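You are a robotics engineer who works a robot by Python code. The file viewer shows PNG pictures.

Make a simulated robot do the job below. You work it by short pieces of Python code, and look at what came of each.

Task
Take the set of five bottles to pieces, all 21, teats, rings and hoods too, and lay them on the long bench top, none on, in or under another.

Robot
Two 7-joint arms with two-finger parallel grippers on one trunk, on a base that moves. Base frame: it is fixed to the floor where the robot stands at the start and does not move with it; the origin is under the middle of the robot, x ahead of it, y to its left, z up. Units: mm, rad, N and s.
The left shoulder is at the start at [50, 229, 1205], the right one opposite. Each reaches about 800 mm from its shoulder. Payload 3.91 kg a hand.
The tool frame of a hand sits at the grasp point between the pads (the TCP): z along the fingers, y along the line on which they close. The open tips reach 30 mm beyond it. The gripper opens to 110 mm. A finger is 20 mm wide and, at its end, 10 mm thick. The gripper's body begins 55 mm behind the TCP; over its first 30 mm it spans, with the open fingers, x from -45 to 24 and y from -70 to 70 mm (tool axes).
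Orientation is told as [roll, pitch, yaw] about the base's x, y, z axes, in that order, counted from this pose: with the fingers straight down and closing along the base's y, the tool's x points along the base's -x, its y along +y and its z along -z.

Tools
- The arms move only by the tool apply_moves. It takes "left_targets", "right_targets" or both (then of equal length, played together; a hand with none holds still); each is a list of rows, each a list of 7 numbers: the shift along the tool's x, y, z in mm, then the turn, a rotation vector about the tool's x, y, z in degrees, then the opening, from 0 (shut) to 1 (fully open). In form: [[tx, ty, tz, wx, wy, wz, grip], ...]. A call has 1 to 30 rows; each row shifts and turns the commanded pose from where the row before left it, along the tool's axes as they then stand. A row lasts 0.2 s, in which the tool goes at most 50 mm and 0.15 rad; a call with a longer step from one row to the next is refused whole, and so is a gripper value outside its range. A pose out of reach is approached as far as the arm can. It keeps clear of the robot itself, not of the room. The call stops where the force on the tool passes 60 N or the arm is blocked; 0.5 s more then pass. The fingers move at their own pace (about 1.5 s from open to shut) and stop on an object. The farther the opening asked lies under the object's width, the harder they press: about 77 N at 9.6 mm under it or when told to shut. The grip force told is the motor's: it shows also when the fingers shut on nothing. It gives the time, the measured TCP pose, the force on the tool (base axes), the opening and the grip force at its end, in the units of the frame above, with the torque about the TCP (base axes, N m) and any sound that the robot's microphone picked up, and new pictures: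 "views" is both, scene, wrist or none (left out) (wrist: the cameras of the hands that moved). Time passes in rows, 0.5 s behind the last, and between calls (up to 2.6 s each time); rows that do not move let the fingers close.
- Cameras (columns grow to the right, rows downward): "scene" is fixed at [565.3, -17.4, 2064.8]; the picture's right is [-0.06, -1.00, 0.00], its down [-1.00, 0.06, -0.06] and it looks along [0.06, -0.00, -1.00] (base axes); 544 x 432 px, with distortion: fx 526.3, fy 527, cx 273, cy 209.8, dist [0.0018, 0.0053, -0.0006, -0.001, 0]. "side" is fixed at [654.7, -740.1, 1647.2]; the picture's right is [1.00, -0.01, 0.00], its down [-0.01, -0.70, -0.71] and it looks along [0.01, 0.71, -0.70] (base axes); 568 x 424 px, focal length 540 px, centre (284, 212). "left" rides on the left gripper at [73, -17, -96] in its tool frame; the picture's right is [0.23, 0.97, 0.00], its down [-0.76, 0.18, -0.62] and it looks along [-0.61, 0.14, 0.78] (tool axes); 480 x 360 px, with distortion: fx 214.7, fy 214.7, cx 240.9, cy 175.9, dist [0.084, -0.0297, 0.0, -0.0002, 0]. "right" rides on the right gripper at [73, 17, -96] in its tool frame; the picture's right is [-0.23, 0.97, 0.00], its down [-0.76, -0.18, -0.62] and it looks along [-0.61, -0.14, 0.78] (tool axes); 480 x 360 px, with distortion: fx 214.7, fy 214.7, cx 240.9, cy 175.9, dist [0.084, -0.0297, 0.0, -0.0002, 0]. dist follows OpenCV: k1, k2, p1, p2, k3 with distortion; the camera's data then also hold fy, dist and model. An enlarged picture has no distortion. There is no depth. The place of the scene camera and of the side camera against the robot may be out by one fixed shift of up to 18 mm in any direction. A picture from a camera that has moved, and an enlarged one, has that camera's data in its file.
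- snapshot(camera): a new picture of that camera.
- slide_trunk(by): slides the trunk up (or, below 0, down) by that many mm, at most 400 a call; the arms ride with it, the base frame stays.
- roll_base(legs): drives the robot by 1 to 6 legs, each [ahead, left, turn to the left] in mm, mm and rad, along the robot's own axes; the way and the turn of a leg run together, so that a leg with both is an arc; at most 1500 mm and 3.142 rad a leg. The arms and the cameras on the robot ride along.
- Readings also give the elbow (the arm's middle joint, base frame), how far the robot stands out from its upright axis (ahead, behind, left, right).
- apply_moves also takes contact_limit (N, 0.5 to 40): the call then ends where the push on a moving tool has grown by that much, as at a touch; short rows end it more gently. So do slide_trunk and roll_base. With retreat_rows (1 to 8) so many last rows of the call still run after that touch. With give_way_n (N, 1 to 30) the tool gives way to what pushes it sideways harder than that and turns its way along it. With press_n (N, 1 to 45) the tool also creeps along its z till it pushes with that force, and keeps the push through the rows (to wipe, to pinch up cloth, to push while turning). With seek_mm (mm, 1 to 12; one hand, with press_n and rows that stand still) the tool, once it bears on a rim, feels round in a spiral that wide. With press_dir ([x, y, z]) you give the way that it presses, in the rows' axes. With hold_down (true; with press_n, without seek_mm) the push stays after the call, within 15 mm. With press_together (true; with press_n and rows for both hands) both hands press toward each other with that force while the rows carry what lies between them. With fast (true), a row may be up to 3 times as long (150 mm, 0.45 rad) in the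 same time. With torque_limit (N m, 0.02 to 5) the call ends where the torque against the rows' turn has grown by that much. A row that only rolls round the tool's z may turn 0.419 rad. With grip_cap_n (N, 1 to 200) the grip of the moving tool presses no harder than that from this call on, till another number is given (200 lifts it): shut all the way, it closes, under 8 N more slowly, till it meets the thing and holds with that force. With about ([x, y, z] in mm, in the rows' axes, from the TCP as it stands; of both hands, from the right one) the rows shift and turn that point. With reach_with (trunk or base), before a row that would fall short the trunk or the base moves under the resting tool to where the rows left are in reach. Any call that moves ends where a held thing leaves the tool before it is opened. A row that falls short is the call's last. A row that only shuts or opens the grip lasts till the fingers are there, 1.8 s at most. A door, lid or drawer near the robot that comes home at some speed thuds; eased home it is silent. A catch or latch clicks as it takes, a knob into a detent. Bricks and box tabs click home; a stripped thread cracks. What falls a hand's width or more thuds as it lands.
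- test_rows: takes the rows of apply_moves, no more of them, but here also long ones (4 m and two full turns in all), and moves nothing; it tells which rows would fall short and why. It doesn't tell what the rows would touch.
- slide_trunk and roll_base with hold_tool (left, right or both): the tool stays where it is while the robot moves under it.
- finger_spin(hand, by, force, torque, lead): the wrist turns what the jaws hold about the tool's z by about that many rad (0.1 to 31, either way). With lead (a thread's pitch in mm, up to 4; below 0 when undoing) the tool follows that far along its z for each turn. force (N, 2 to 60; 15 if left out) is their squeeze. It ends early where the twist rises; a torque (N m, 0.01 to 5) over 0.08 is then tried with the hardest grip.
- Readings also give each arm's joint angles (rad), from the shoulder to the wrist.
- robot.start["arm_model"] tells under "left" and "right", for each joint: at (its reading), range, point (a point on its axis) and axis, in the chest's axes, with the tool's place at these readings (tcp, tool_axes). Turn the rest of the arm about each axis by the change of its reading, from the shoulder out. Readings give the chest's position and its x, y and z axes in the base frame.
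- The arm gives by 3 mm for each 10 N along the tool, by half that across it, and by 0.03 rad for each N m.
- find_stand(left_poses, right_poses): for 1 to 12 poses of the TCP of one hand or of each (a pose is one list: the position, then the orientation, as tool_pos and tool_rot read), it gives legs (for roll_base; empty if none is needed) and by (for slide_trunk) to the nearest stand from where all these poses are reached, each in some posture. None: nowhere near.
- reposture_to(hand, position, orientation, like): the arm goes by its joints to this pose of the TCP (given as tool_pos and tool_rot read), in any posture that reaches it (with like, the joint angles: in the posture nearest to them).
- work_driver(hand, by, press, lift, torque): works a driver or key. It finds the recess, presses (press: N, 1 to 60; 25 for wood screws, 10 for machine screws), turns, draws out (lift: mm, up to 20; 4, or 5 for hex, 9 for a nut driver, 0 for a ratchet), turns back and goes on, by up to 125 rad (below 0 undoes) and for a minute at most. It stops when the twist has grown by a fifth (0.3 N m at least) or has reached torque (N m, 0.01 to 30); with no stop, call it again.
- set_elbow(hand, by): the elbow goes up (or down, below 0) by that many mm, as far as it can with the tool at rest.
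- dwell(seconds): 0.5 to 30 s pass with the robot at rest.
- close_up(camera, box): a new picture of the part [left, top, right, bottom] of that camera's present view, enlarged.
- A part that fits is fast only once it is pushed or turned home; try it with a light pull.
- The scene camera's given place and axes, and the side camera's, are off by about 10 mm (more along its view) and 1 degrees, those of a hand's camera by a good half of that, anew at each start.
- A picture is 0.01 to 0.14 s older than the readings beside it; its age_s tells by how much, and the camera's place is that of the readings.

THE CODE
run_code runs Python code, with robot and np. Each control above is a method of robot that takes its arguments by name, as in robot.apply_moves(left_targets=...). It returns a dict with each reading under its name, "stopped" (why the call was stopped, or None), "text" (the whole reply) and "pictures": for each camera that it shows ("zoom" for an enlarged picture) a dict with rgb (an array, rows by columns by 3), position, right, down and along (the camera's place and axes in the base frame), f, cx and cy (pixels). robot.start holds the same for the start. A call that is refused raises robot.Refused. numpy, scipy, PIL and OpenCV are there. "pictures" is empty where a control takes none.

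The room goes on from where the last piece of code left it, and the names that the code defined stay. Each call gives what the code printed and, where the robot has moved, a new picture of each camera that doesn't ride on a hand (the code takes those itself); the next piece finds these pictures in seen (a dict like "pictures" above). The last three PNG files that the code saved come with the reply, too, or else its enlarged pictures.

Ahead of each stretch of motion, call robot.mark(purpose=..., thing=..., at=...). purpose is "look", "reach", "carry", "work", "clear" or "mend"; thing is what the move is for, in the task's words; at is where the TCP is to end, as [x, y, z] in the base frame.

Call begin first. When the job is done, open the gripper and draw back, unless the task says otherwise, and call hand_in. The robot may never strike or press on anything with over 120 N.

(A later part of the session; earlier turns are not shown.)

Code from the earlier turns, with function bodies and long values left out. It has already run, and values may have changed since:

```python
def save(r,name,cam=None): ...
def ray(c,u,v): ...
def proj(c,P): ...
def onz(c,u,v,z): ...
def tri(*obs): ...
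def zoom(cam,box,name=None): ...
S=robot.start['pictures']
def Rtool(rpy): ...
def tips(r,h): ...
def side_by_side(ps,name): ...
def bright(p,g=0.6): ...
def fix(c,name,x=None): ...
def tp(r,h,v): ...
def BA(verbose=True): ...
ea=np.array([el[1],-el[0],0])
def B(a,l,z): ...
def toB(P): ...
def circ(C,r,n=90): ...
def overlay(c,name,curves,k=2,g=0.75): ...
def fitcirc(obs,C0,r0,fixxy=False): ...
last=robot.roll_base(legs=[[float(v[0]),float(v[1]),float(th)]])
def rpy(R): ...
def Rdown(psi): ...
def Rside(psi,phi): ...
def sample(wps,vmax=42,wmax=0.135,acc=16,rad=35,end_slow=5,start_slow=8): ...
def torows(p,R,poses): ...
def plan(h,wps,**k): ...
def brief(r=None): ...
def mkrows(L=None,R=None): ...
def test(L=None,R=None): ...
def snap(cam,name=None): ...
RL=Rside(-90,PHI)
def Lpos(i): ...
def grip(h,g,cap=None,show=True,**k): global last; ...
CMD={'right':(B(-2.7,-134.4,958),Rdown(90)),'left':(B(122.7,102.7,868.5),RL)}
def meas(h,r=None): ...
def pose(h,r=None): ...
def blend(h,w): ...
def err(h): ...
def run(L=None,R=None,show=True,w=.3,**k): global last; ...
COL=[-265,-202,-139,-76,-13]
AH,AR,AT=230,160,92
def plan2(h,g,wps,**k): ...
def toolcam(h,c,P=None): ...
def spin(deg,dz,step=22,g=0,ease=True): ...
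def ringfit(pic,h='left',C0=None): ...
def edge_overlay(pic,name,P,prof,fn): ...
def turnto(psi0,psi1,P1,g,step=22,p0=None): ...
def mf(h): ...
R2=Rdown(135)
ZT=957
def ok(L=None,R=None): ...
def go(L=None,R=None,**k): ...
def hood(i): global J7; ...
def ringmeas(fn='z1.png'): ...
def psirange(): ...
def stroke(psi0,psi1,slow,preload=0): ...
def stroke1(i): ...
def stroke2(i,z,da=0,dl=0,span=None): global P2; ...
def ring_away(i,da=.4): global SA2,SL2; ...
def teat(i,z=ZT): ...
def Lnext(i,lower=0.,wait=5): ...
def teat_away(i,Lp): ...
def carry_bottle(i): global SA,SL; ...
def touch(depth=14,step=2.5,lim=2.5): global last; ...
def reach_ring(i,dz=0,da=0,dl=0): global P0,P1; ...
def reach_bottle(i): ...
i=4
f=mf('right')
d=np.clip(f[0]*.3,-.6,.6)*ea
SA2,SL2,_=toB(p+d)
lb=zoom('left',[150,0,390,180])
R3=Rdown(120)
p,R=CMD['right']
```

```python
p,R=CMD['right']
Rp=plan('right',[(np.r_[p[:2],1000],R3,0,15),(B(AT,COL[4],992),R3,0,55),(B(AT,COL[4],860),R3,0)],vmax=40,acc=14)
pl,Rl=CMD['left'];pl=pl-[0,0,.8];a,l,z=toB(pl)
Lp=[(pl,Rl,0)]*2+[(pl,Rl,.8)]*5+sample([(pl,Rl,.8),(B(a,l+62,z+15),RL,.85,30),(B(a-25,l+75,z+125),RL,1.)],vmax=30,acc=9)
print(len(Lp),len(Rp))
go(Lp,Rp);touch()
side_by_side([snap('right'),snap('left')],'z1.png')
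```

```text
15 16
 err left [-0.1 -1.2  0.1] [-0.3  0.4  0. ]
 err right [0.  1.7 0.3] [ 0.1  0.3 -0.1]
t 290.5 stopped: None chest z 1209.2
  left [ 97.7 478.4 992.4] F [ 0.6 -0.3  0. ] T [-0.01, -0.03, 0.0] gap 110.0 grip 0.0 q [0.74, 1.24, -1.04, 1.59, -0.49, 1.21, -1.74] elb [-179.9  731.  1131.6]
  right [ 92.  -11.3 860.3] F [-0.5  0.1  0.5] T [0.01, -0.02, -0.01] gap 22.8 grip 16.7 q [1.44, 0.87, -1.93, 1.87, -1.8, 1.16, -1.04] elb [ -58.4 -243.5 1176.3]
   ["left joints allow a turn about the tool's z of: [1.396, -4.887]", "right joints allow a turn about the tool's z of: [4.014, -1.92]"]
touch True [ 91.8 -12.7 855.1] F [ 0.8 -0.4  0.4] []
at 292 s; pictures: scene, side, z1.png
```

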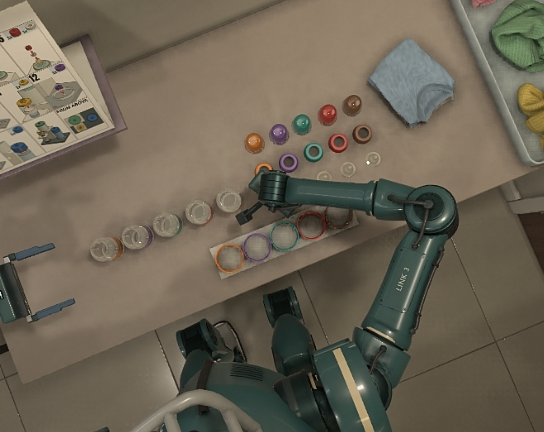

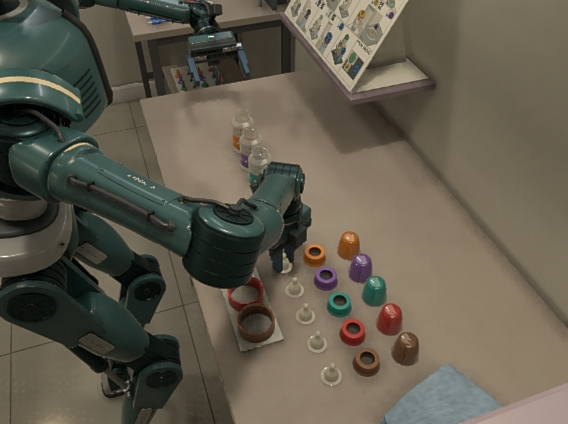

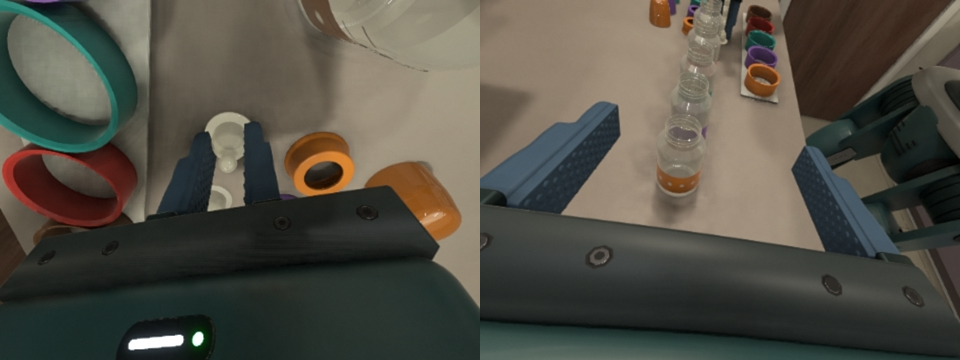

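```python
end=B(-10,-230,1080)
robot.mark(purpose='clear',thing='teat of the orange bottle',at=end.tolist())
p,R=CMD['right']
go(R=plan2('right',.38,[(p+[0,0,110],R,.45,40),(end,R,1.)],vmax=40))
zoom('scene',[75,80,395,300],'z1.png');zoom('side',[185,95,435,400],'z2.png');zoom('scene',[235,85,395,215],'z3.png')
s=fix(snap('scene'),'scene');s0=fix(S['scene'],'scene')
```

```text
err right [-0.7 -0.2  0.2] [-0.1 -0.3 -0.3]
t 295.0 stopped: None chest z 1209.1
  left [ 97.9 478.5 992.1] F [-0.8 -0.2  0.4] T [0.0, -0.04, 0.03] gap 110.0 grip 0.2 q [0.74, 1.24, -1.04, 1.59, -0.49, 1.21, -1.74] elb [-179.4  729.  1128.3]
  right [ -10.7 -230.2 1080.2] F [ 0.8 -0.2 -0.7] T [0.03, -0.02, -0.02] gap 109.6 grip 0.1 q [1.81, 1.7, -1.58, 2.09, -1.49, 1.78, -1.7] elb [-290.2 -321.9 1200.1]
   ["right joints allow a turn about the tool's z of: [4.712, -1.222]"]
at 295 s; pictures: scene, side, z1.png, z2.png, z3.png
```

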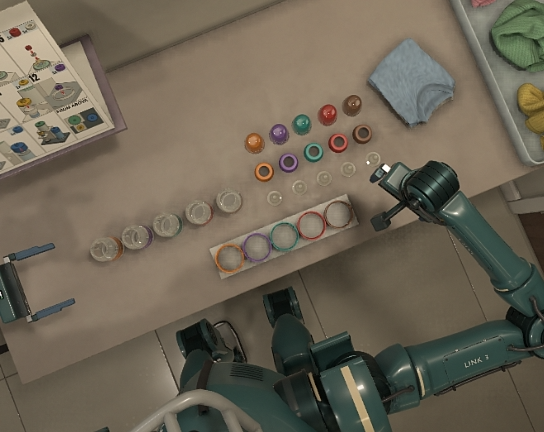

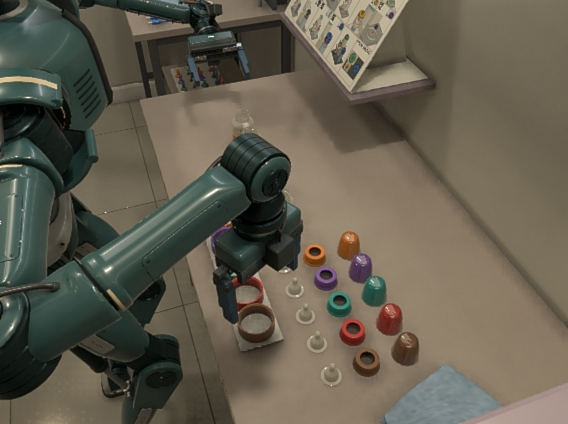

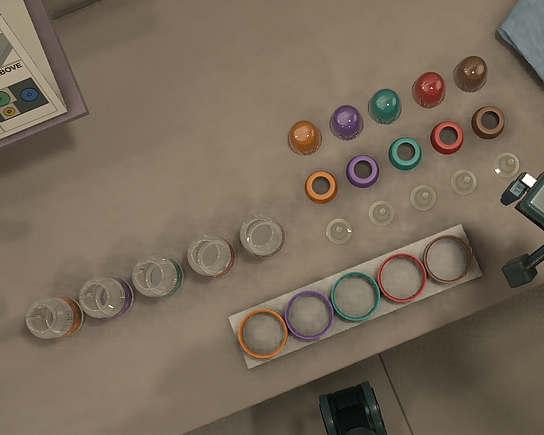

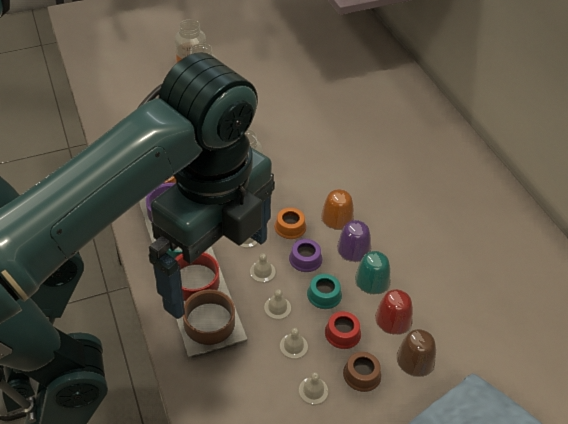

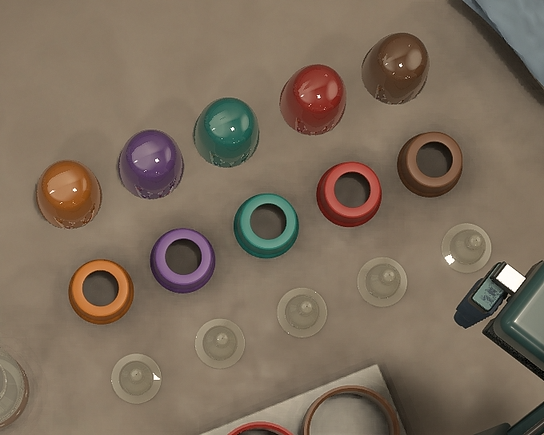

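```python
zoom('scene',[80,180,250,275],'z1.png');zoom('scene',[200,170,370,300],'z2.png');zoom('left',[130,0,330,205],'z3.png');
```

```text
at 295 s; pictures: z1.png, z2.png, z3.png
```

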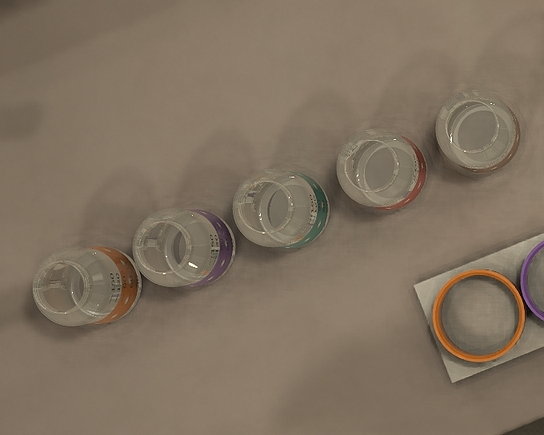

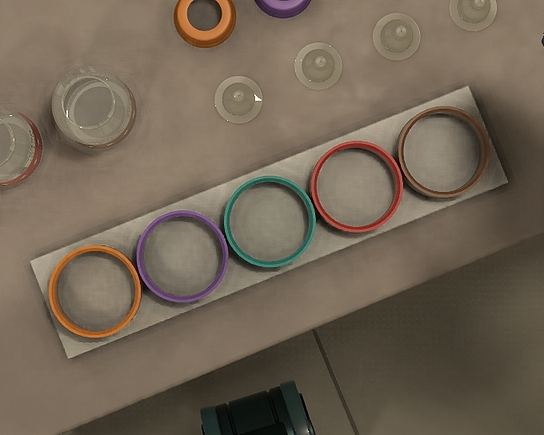

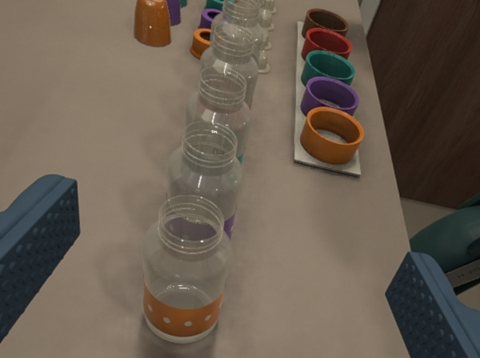

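Request:
hand_in()

```text
Handed in.
```

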